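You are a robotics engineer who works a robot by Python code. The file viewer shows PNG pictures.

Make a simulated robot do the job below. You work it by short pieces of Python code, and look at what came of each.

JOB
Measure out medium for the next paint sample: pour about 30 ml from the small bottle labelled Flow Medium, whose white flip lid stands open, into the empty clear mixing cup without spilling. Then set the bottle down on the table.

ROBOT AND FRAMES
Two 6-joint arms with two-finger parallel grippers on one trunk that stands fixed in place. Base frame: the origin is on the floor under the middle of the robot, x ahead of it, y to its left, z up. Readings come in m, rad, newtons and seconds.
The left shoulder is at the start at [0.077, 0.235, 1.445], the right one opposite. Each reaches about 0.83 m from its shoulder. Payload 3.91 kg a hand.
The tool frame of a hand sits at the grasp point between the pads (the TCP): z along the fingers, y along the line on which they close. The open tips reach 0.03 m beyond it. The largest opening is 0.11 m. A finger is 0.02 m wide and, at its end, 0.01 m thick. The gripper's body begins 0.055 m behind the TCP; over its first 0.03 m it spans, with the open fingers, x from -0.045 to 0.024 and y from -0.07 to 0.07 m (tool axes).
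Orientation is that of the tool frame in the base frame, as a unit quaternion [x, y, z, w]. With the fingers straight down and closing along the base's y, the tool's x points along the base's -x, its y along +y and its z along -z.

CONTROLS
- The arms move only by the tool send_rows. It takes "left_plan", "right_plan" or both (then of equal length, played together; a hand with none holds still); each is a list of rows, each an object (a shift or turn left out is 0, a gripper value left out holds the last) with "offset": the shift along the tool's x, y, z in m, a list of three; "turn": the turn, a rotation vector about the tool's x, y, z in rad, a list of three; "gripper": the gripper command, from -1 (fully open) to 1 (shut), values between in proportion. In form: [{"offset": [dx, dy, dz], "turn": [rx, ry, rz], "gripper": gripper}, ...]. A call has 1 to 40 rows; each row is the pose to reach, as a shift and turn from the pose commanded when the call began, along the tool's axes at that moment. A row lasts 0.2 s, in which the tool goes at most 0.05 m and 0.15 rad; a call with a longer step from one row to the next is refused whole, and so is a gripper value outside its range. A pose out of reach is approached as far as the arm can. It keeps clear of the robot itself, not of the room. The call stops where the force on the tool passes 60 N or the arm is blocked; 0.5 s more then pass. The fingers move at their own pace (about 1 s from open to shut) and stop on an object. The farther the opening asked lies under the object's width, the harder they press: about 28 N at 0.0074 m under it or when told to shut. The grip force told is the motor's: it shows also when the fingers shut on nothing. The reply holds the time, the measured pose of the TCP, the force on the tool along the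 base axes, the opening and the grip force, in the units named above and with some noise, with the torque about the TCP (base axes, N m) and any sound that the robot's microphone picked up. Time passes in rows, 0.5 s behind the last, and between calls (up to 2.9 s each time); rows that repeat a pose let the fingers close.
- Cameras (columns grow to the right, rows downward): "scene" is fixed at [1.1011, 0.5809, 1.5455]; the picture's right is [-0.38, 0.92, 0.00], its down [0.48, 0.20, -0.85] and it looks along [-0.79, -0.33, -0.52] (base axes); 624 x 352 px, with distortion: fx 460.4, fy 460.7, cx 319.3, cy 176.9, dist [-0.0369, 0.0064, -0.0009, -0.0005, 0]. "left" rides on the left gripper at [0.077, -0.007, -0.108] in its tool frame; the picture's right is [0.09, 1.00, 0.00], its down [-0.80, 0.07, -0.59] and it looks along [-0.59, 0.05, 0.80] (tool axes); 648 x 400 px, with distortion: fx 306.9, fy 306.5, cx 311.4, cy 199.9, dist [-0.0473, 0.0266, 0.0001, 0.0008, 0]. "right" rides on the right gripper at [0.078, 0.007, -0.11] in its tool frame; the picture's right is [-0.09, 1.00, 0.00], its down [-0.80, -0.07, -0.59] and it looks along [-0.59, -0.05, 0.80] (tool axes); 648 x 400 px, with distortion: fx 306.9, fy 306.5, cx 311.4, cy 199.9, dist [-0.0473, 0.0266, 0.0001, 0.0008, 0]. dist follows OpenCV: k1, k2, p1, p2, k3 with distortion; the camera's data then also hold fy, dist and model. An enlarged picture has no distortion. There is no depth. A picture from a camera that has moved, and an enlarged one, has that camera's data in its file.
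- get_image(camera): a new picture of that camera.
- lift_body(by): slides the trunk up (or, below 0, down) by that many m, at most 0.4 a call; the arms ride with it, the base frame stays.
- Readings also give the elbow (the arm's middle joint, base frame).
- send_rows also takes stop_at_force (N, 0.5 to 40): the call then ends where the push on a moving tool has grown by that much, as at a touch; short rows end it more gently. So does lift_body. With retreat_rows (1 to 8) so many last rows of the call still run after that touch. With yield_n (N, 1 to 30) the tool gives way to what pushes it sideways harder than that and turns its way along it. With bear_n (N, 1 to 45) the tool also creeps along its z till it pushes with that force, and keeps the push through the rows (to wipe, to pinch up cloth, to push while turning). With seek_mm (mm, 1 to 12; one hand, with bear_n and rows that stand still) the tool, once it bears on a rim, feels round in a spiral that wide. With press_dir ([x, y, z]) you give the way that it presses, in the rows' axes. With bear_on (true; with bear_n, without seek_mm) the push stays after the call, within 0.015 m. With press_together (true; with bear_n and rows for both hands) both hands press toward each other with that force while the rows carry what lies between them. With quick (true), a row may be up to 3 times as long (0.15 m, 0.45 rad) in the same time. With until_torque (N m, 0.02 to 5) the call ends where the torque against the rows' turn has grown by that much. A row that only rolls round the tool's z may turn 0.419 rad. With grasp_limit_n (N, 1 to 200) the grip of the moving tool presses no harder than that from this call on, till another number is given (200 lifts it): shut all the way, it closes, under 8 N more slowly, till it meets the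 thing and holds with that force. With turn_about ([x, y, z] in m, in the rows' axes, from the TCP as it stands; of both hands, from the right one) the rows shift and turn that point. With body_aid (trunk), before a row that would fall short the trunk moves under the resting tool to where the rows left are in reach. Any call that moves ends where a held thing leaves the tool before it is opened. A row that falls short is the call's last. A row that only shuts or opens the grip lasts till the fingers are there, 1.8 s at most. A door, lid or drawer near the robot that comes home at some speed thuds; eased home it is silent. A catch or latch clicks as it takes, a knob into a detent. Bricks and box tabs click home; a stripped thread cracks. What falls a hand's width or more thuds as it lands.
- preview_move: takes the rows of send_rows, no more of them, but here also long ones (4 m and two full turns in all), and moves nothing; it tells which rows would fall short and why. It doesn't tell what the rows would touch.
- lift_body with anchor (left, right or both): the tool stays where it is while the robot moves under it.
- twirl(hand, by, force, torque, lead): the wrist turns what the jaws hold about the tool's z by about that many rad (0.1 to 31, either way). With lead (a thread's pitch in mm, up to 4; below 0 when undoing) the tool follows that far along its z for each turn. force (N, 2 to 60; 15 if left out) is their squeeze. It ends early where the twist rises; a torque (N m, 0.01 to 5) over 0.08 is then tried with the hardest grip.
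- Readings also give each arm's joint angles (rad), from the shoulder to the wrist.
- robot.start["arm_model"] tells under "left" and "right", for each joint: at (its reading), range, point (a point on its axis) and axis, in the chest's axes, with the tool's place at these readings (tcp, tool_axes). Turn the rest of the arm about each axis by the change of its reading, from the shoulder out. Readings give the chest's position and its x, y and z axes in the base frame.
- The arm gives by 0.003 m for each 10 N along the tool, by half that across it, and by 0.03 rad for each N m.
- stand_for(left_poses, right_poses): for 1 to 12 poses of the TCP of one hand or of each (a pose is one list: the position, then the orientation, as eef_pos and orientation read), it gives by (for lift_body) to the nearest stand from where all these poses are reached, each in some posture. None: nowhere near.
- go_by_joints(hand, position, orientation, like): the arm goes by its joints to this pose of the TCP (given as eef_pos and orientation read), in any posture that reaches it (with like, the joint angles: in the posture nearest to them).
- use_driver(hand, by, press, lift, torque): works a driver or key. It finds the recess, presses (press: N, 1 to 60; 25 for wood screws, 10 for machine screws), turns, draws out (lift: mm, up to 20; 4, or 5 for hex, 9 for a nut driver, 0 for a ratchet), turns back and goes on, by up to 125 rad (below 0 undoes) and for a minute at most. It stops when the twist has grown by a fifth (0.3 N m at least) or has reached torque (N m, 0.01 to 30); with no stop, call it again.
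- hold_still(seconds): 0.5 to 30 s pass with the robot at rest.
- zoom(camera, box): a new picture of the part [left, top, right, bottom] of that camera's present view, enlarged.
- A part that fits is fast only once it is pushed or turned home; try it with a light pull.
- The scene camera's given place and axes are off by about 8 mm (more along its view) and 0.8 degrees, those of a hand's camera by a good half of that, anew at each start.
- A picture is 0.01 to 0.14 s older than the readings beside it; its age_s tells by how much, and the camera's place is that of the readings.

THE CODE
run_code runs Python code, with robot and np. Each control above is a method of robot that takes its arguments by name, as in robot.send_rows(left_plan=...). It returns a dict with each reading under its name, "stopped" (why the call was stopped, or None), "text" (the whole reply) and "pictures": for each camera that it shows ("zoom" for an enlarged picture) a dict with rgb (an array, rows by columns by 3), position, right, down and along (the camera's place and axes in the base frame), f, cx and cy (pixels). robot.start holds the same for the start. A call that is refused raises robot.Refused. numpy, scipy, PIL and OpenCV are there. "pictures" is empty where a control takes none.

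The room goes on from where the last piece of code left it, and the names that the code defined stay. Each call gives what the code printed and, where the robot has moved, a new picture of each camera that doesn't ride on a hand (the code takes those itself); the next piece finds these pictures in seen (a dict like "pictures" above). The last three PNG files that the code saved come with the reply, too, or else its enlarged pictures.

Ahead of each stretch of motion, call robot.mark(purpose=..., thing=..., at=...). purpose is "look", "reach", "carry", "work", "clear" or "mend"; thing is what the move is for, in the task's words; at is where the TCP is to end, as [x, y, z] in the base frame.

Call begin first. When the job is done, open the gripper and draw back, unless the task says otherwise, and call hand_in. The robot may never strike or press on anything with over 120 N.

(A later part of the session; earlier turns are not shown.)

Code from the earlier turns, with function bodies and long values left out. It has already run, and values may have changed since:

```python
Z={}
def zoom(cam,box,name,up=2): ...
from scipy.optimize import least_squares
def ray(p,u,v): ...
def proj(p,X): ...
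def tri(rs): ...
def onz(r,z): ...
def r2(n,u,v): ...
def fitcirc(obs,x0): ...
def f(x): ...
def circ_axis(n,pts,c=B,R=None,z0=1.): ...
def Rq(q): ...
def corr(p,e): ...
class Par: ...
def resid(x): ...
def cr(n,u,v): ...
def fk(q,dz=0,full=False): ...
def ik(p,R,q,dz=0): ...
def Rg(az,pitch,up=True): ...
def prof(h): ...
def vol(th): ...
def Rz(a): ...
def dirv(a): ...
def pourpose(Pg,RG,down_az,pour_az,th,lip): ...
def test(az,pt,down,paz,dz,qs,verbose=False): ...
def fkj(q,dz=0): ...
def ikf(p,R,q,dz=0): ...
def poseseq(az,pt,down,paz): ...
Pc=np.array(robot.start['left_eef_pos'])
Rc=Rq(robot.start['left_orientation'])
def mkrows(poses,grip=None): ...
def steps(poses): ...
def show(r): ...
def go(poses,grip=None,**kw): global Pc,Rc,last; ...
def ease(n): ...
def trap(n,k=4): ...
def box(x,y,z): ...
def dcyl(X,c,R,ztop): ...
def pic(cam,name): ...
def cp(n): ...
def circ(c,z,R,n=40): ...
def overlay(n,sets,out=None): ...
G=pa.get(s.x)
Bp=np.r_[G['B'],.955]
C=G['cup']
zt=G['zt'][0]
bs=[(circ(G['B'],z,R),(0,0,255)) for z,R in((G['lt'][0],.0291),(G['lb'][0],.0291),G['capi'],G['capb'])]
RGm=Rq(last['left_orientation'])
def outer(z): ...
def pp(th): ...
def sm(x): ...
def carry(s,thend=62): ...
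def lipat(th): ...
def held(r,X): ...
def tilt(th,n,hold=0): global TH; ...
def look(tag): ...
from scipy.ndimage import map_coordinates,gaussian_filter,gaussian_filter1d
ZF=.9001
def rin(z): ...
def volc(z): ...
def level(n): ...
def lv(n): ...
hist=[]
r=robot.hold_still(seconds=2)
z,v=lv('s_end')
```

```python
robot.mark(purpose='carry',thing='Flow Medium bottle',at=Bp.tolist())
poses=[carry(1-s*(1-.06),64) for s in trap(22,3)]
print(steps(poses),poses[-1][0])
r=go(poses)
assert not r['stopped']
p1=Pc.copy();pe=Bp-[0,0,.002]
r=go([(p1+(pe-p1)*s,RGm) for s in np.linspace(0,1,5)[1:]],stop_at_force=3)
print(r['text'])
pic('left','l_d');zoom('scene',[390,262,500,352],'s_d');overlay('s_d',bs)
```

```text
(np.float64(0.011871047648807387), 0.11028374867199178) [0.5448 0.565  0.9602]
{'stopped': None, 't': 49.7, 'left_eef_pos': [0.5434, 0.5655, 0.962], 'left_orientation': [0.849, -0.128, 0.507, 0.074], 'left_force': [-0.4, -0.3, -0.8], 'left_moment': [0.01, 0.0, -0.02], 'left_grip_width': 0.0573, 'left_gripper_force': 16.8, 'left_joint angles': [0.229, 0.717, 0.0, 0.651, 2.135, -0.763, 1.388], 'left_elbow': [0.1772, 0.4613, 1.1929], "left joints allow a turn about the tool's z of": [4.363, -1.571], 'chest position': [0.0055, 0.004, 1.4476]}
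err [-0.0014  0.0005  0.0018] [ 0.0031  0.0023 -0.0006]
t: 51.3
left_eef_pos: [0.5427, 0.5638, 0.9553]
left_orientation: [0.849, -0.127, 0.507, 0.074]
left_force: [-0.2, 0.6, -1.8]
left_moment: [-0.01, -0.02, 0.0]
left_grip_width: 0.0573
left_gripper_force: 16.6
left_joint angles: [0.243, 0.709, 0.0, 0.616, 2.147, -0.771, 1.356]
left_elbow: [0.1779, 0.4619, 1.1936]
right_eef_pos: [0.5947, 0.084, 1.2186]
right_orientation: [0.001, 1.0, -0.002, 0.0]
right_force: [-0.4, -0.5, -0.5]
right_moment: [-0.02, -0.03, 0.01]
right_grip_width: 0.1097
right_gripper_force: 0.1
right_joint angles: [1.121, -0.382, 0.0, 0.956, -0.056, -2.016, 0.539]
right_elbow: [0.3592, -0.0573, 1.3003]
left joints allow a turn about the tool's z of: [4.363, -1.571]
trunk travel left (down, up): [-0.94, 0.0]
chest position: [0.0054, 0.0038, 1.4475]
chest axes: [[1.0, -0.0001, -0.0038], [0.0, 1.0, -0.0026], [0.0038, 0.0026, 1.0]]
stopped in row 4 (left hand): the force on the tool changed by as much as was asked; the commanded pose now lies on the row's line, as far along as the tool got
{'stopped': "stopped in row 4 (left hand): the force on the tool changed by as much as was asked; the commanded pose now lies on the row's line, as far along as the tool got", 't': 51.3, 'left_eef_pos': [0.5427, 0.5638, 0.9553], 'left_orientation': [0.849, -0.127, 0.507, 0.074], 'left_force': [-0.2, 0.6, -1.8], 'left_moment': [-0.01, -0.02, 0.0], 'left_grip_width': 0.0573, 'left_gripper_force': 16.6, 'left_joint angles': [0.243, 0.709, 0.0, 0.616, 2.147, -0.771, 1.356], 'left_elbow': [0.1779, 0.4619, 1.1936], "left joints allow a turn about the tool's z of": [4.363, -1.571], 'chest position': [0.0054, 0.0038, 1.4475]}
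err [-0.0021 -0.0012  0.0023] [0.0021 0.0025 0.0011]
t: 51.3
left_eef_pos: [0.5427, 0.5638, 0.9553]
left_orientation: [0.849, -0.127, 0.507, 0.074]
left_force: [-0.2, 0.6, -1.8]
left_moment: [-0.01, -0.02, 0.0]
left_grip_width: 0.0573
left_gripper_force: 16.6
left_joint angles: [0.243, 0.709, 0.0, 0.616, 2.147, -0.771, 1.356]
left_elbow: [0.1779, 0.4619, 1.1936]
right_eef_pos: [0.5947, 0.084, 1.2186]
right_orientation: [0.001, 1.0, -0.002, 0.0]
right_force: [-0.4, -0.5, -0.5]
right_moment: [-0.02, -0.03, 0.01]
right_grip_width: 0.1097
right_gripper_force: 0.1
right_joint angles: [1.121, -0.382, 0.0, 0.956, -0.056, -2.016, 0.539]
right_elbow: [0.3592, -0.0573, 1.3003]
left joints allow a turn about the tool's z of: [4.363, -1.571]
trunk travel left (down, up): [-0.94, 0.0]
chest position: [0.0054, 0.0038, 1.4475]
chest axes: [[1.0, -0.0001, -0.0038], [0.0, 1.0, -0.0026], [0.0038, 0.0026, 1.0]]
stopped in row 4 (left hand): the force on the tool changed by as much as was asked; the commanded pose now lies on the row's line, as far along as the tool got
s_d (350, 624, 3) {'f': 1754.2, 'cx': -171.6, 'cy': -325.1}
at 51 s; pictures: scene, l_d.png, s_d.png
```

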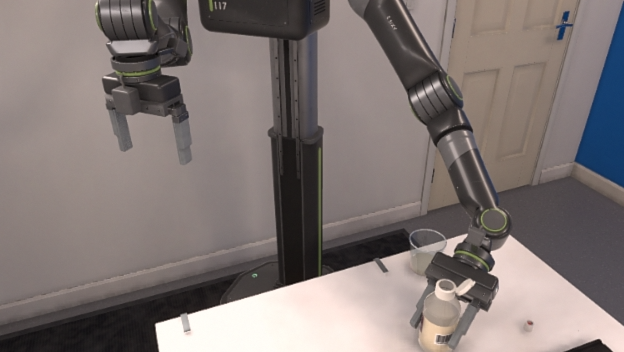

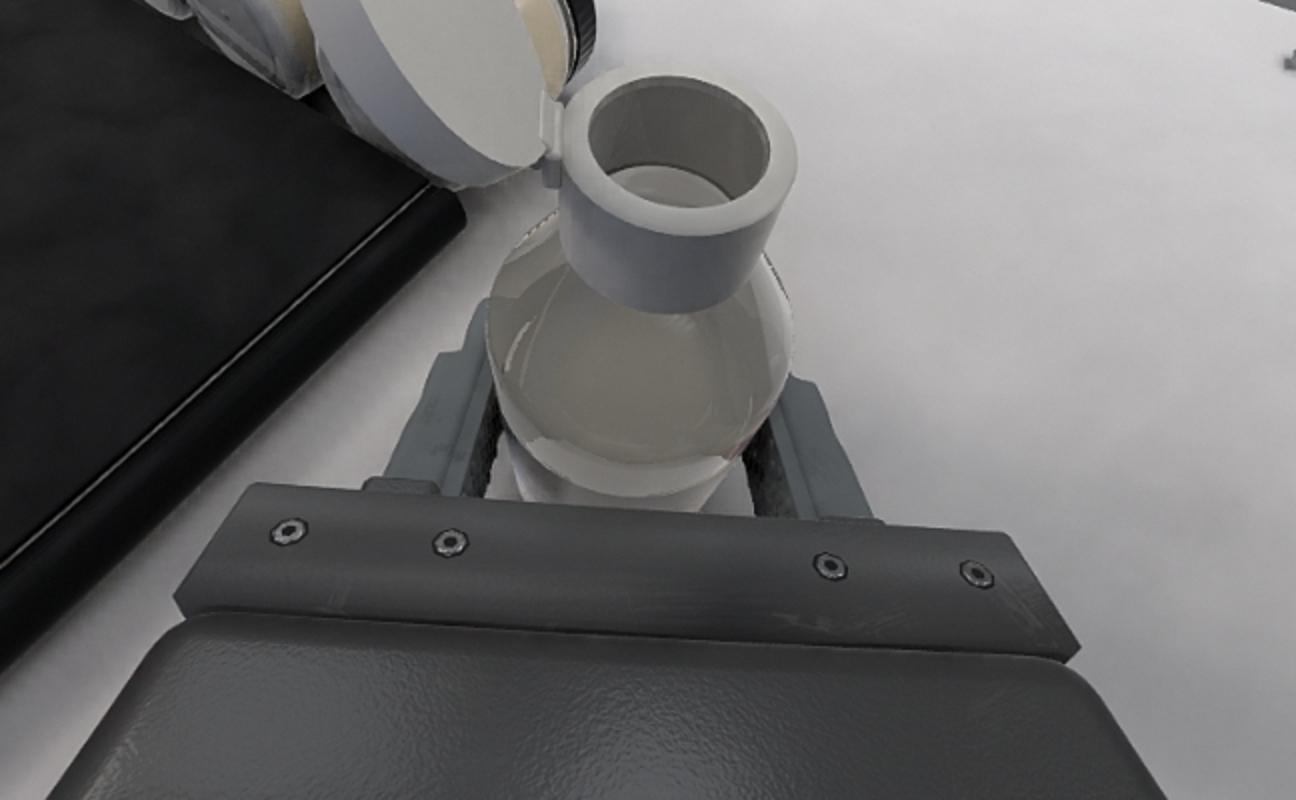

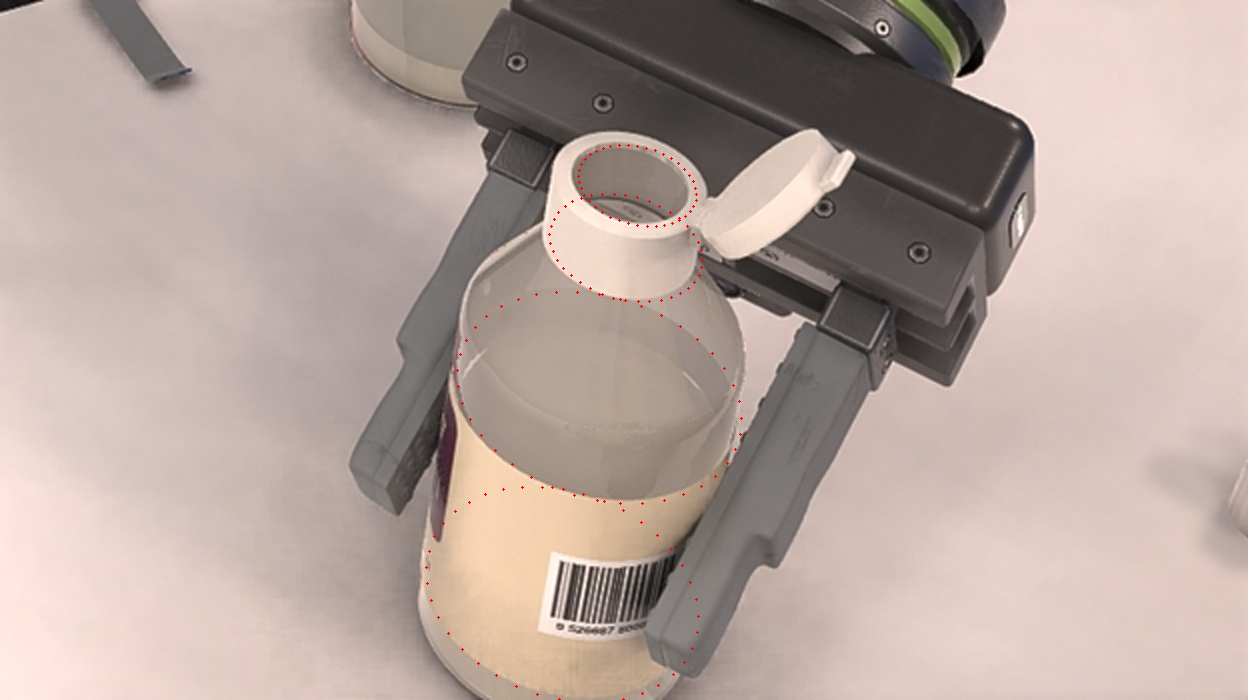

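```python
p1=Pc.copy();R1=Rc.copy()
def back(s): return p1-R1[:,2]*.11*s+np.array([0,0,.05*s*s])
robot.mark(purpose='clear',thing='Flow Medium bottle',at=back(1).tolist())
r=go([(p1,R1)],grip=-1)
assert r['left_grip_width']>.09
r=go([(back(s),R1) for s in trap(9,3)])
zoom('scene',[360,200,560,352],'s_fin');zoom('scene',[410,290,480,330],'s_b3');pic('left','l_fin')
print(lv('s_last'))
```

```text
{'stopped': None, 't': 52.9, 'left_eef_pos': [0.543, 0.5641, 0.9549], 'left_orientation': [0.849, -0.127, 0.508, 0.076], 'left_force': [0.1, -0.5, 0.0], 'left_mean force': [-0.11, -0.06, -0.49], 'left_moment': [-0.03, -0.02, 0.0], 'left_grip_width': 0.1101, 'left_gripper_force': 0.1, 'left_joint angles': [0.25, 0.707, 0.0, 0.599, 2.157, -0.782, 1.344], 'left_elbow': [0.1812, 0.4611, 1.1948], "left joints allow a turn about the tool's z of": [4.363, -1.571], 'chest position': [0.0054, 0.0037, 1.4476]}
err [ 0.0003  0.0003 -0.0004] [-0.0036 -0.0012 -0.0019]
{'stopped': None, 't': 55.2, 'left_eef_pos': [0.4513, 0.5923, 1.0581], 'left_orientation': [0.849, -0.127, 0.508, 0.076], 'left_force': [-0.5, -0.5, 0.2], 'left_moment': [0.01, 0.03, -0.01], 'left_grip_width': 0.1101, 'left_gripper_force': 0.0, 'left_joint angles': [-0.215, 1.009, 0.0, 1.248, 2.334, -0.593, 1.628], 'left_elbow': [0.0405, 0.5289, 1.2632], "left joints allow a turn about the tool's z of": [4.538, -1.396], 'chest position': [0.0053, 0.0039, 1.4476]}
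err [0.0013 0.0005 0.0006] [-0.0036 -0.0012 -0.0019]
s_fin (350, 624, 3) {'f': 1040.7, 'cx': -10.8, 'cy': -52.4}
s_b3 (350, 624, 3) {'f': 3935.3, 'cx': -770.9, 'cy': -970.5}
s_last None h 13.1 mm V 32.6 [13.  13.1 13.1 13.1 13.1 13.  13.1 13.1 13.1 13.  13.  13.  13.  13.1 13.1 13.  13.1 13.1]
(np.float64(0.9131999999999981), np.float64(32.63176454603073))
at 55 s; pictures: scene, s_fin.png, s_b3.png, l_fin.png
```

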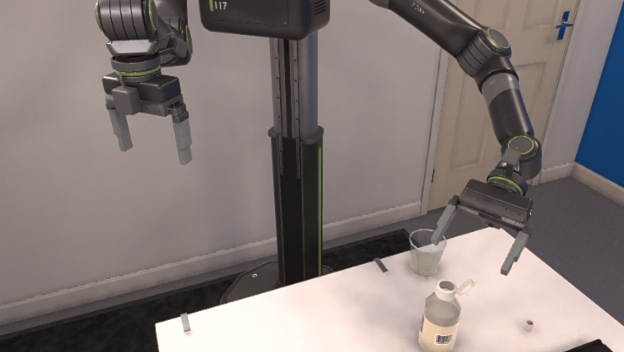

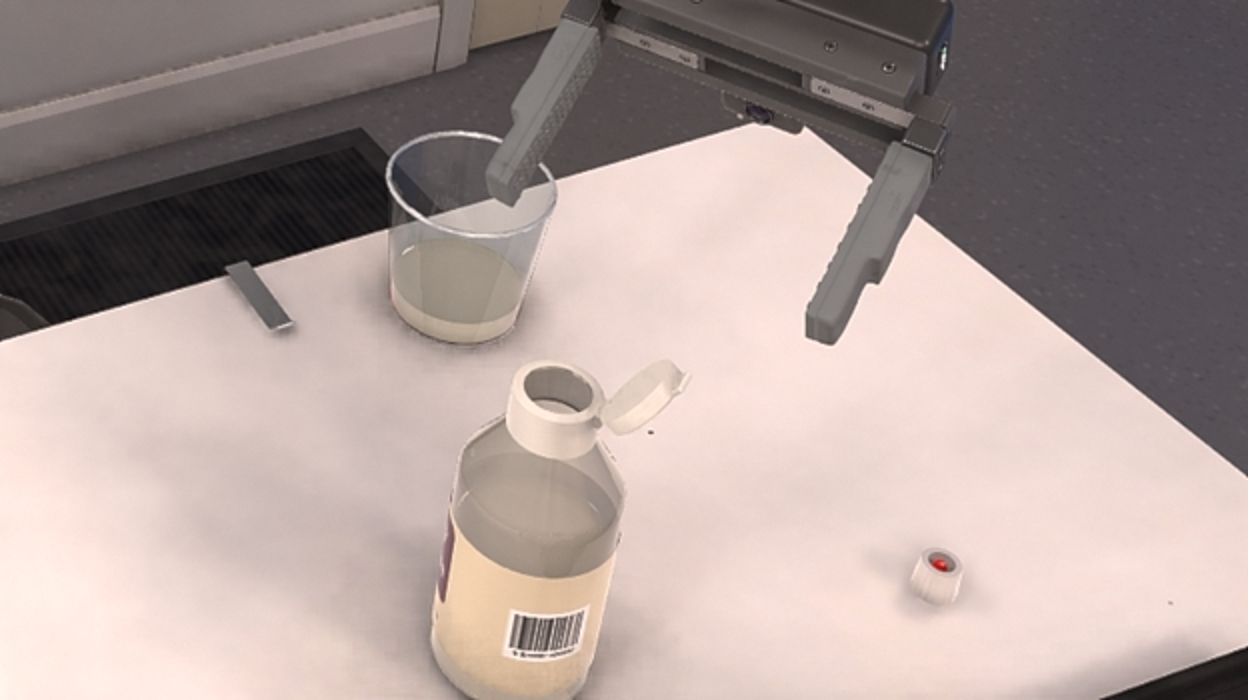

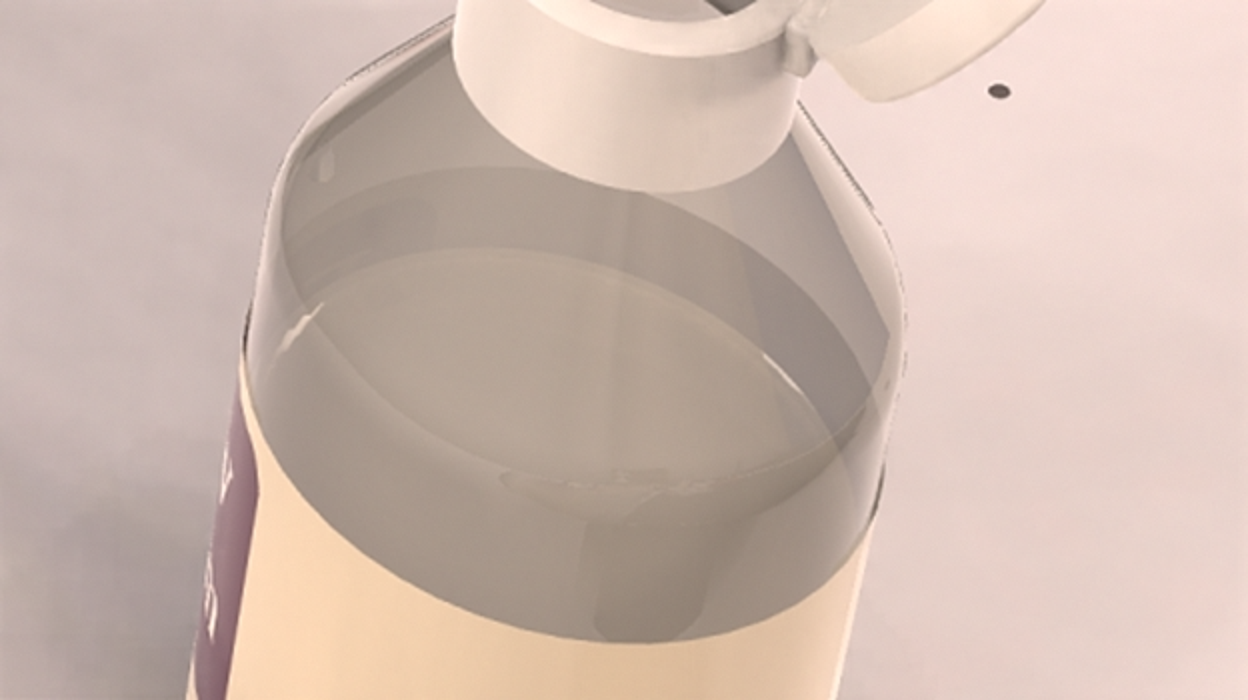

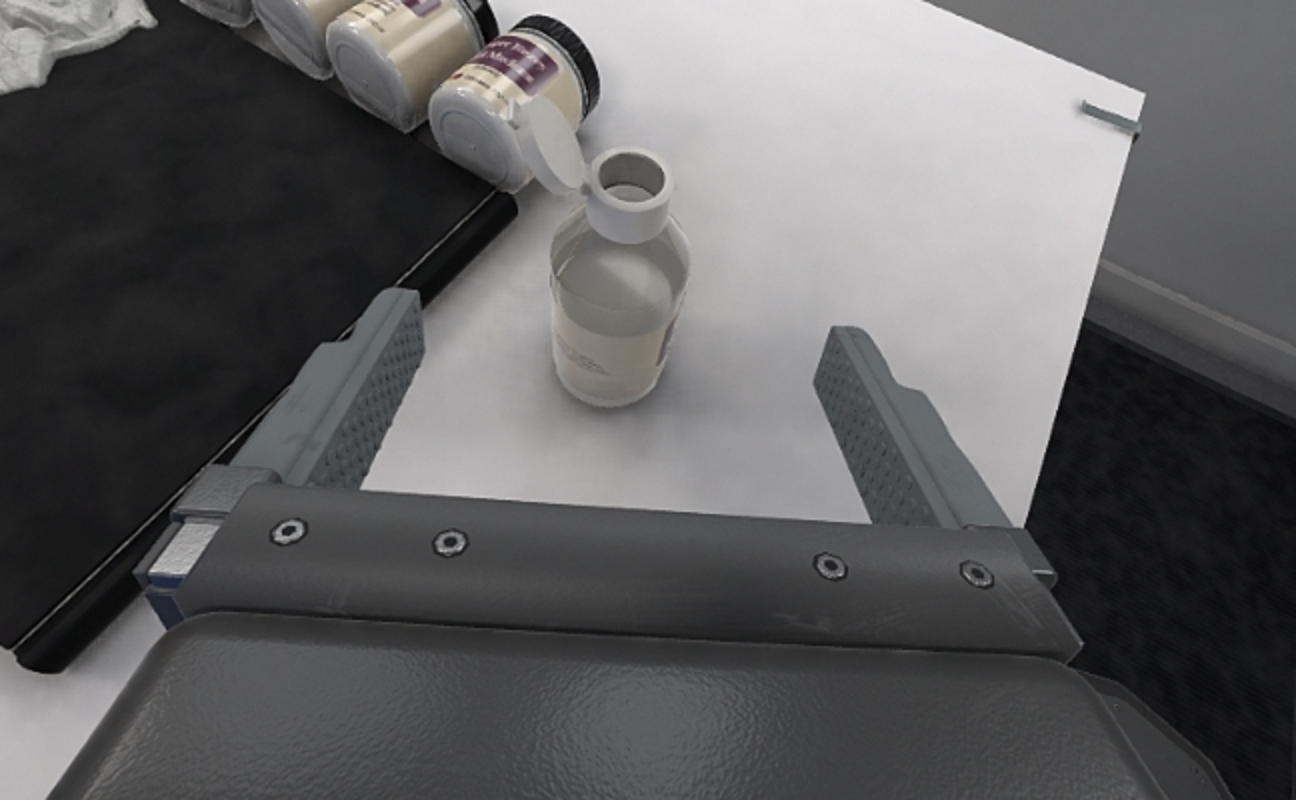

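```python
def zfit(n,pts,c): return least_squares(lambda x:[np.hypot(*(onz(cr(n,*q),x[0])[:2]-c))-.0283 for q in pts],[.965]).x[0]
z0=zfit('s_b2',[(370,190),(520,166),(760,250)],G['B']);z1=zfit('s_b3',[(370,270),(500,248),(640,277),(740,338)],G['B']+[-.0003,-.001])
print(z0,z1,np.pi*.0283**2*(z0-z1)*1e6)
```

```text
0.9748176774255535 0.9630215408364688 29.679907043091635
at 55 s; pictures: none, as the robot has not moved
```

Request:
hand_in()

```text
Handed in.
```

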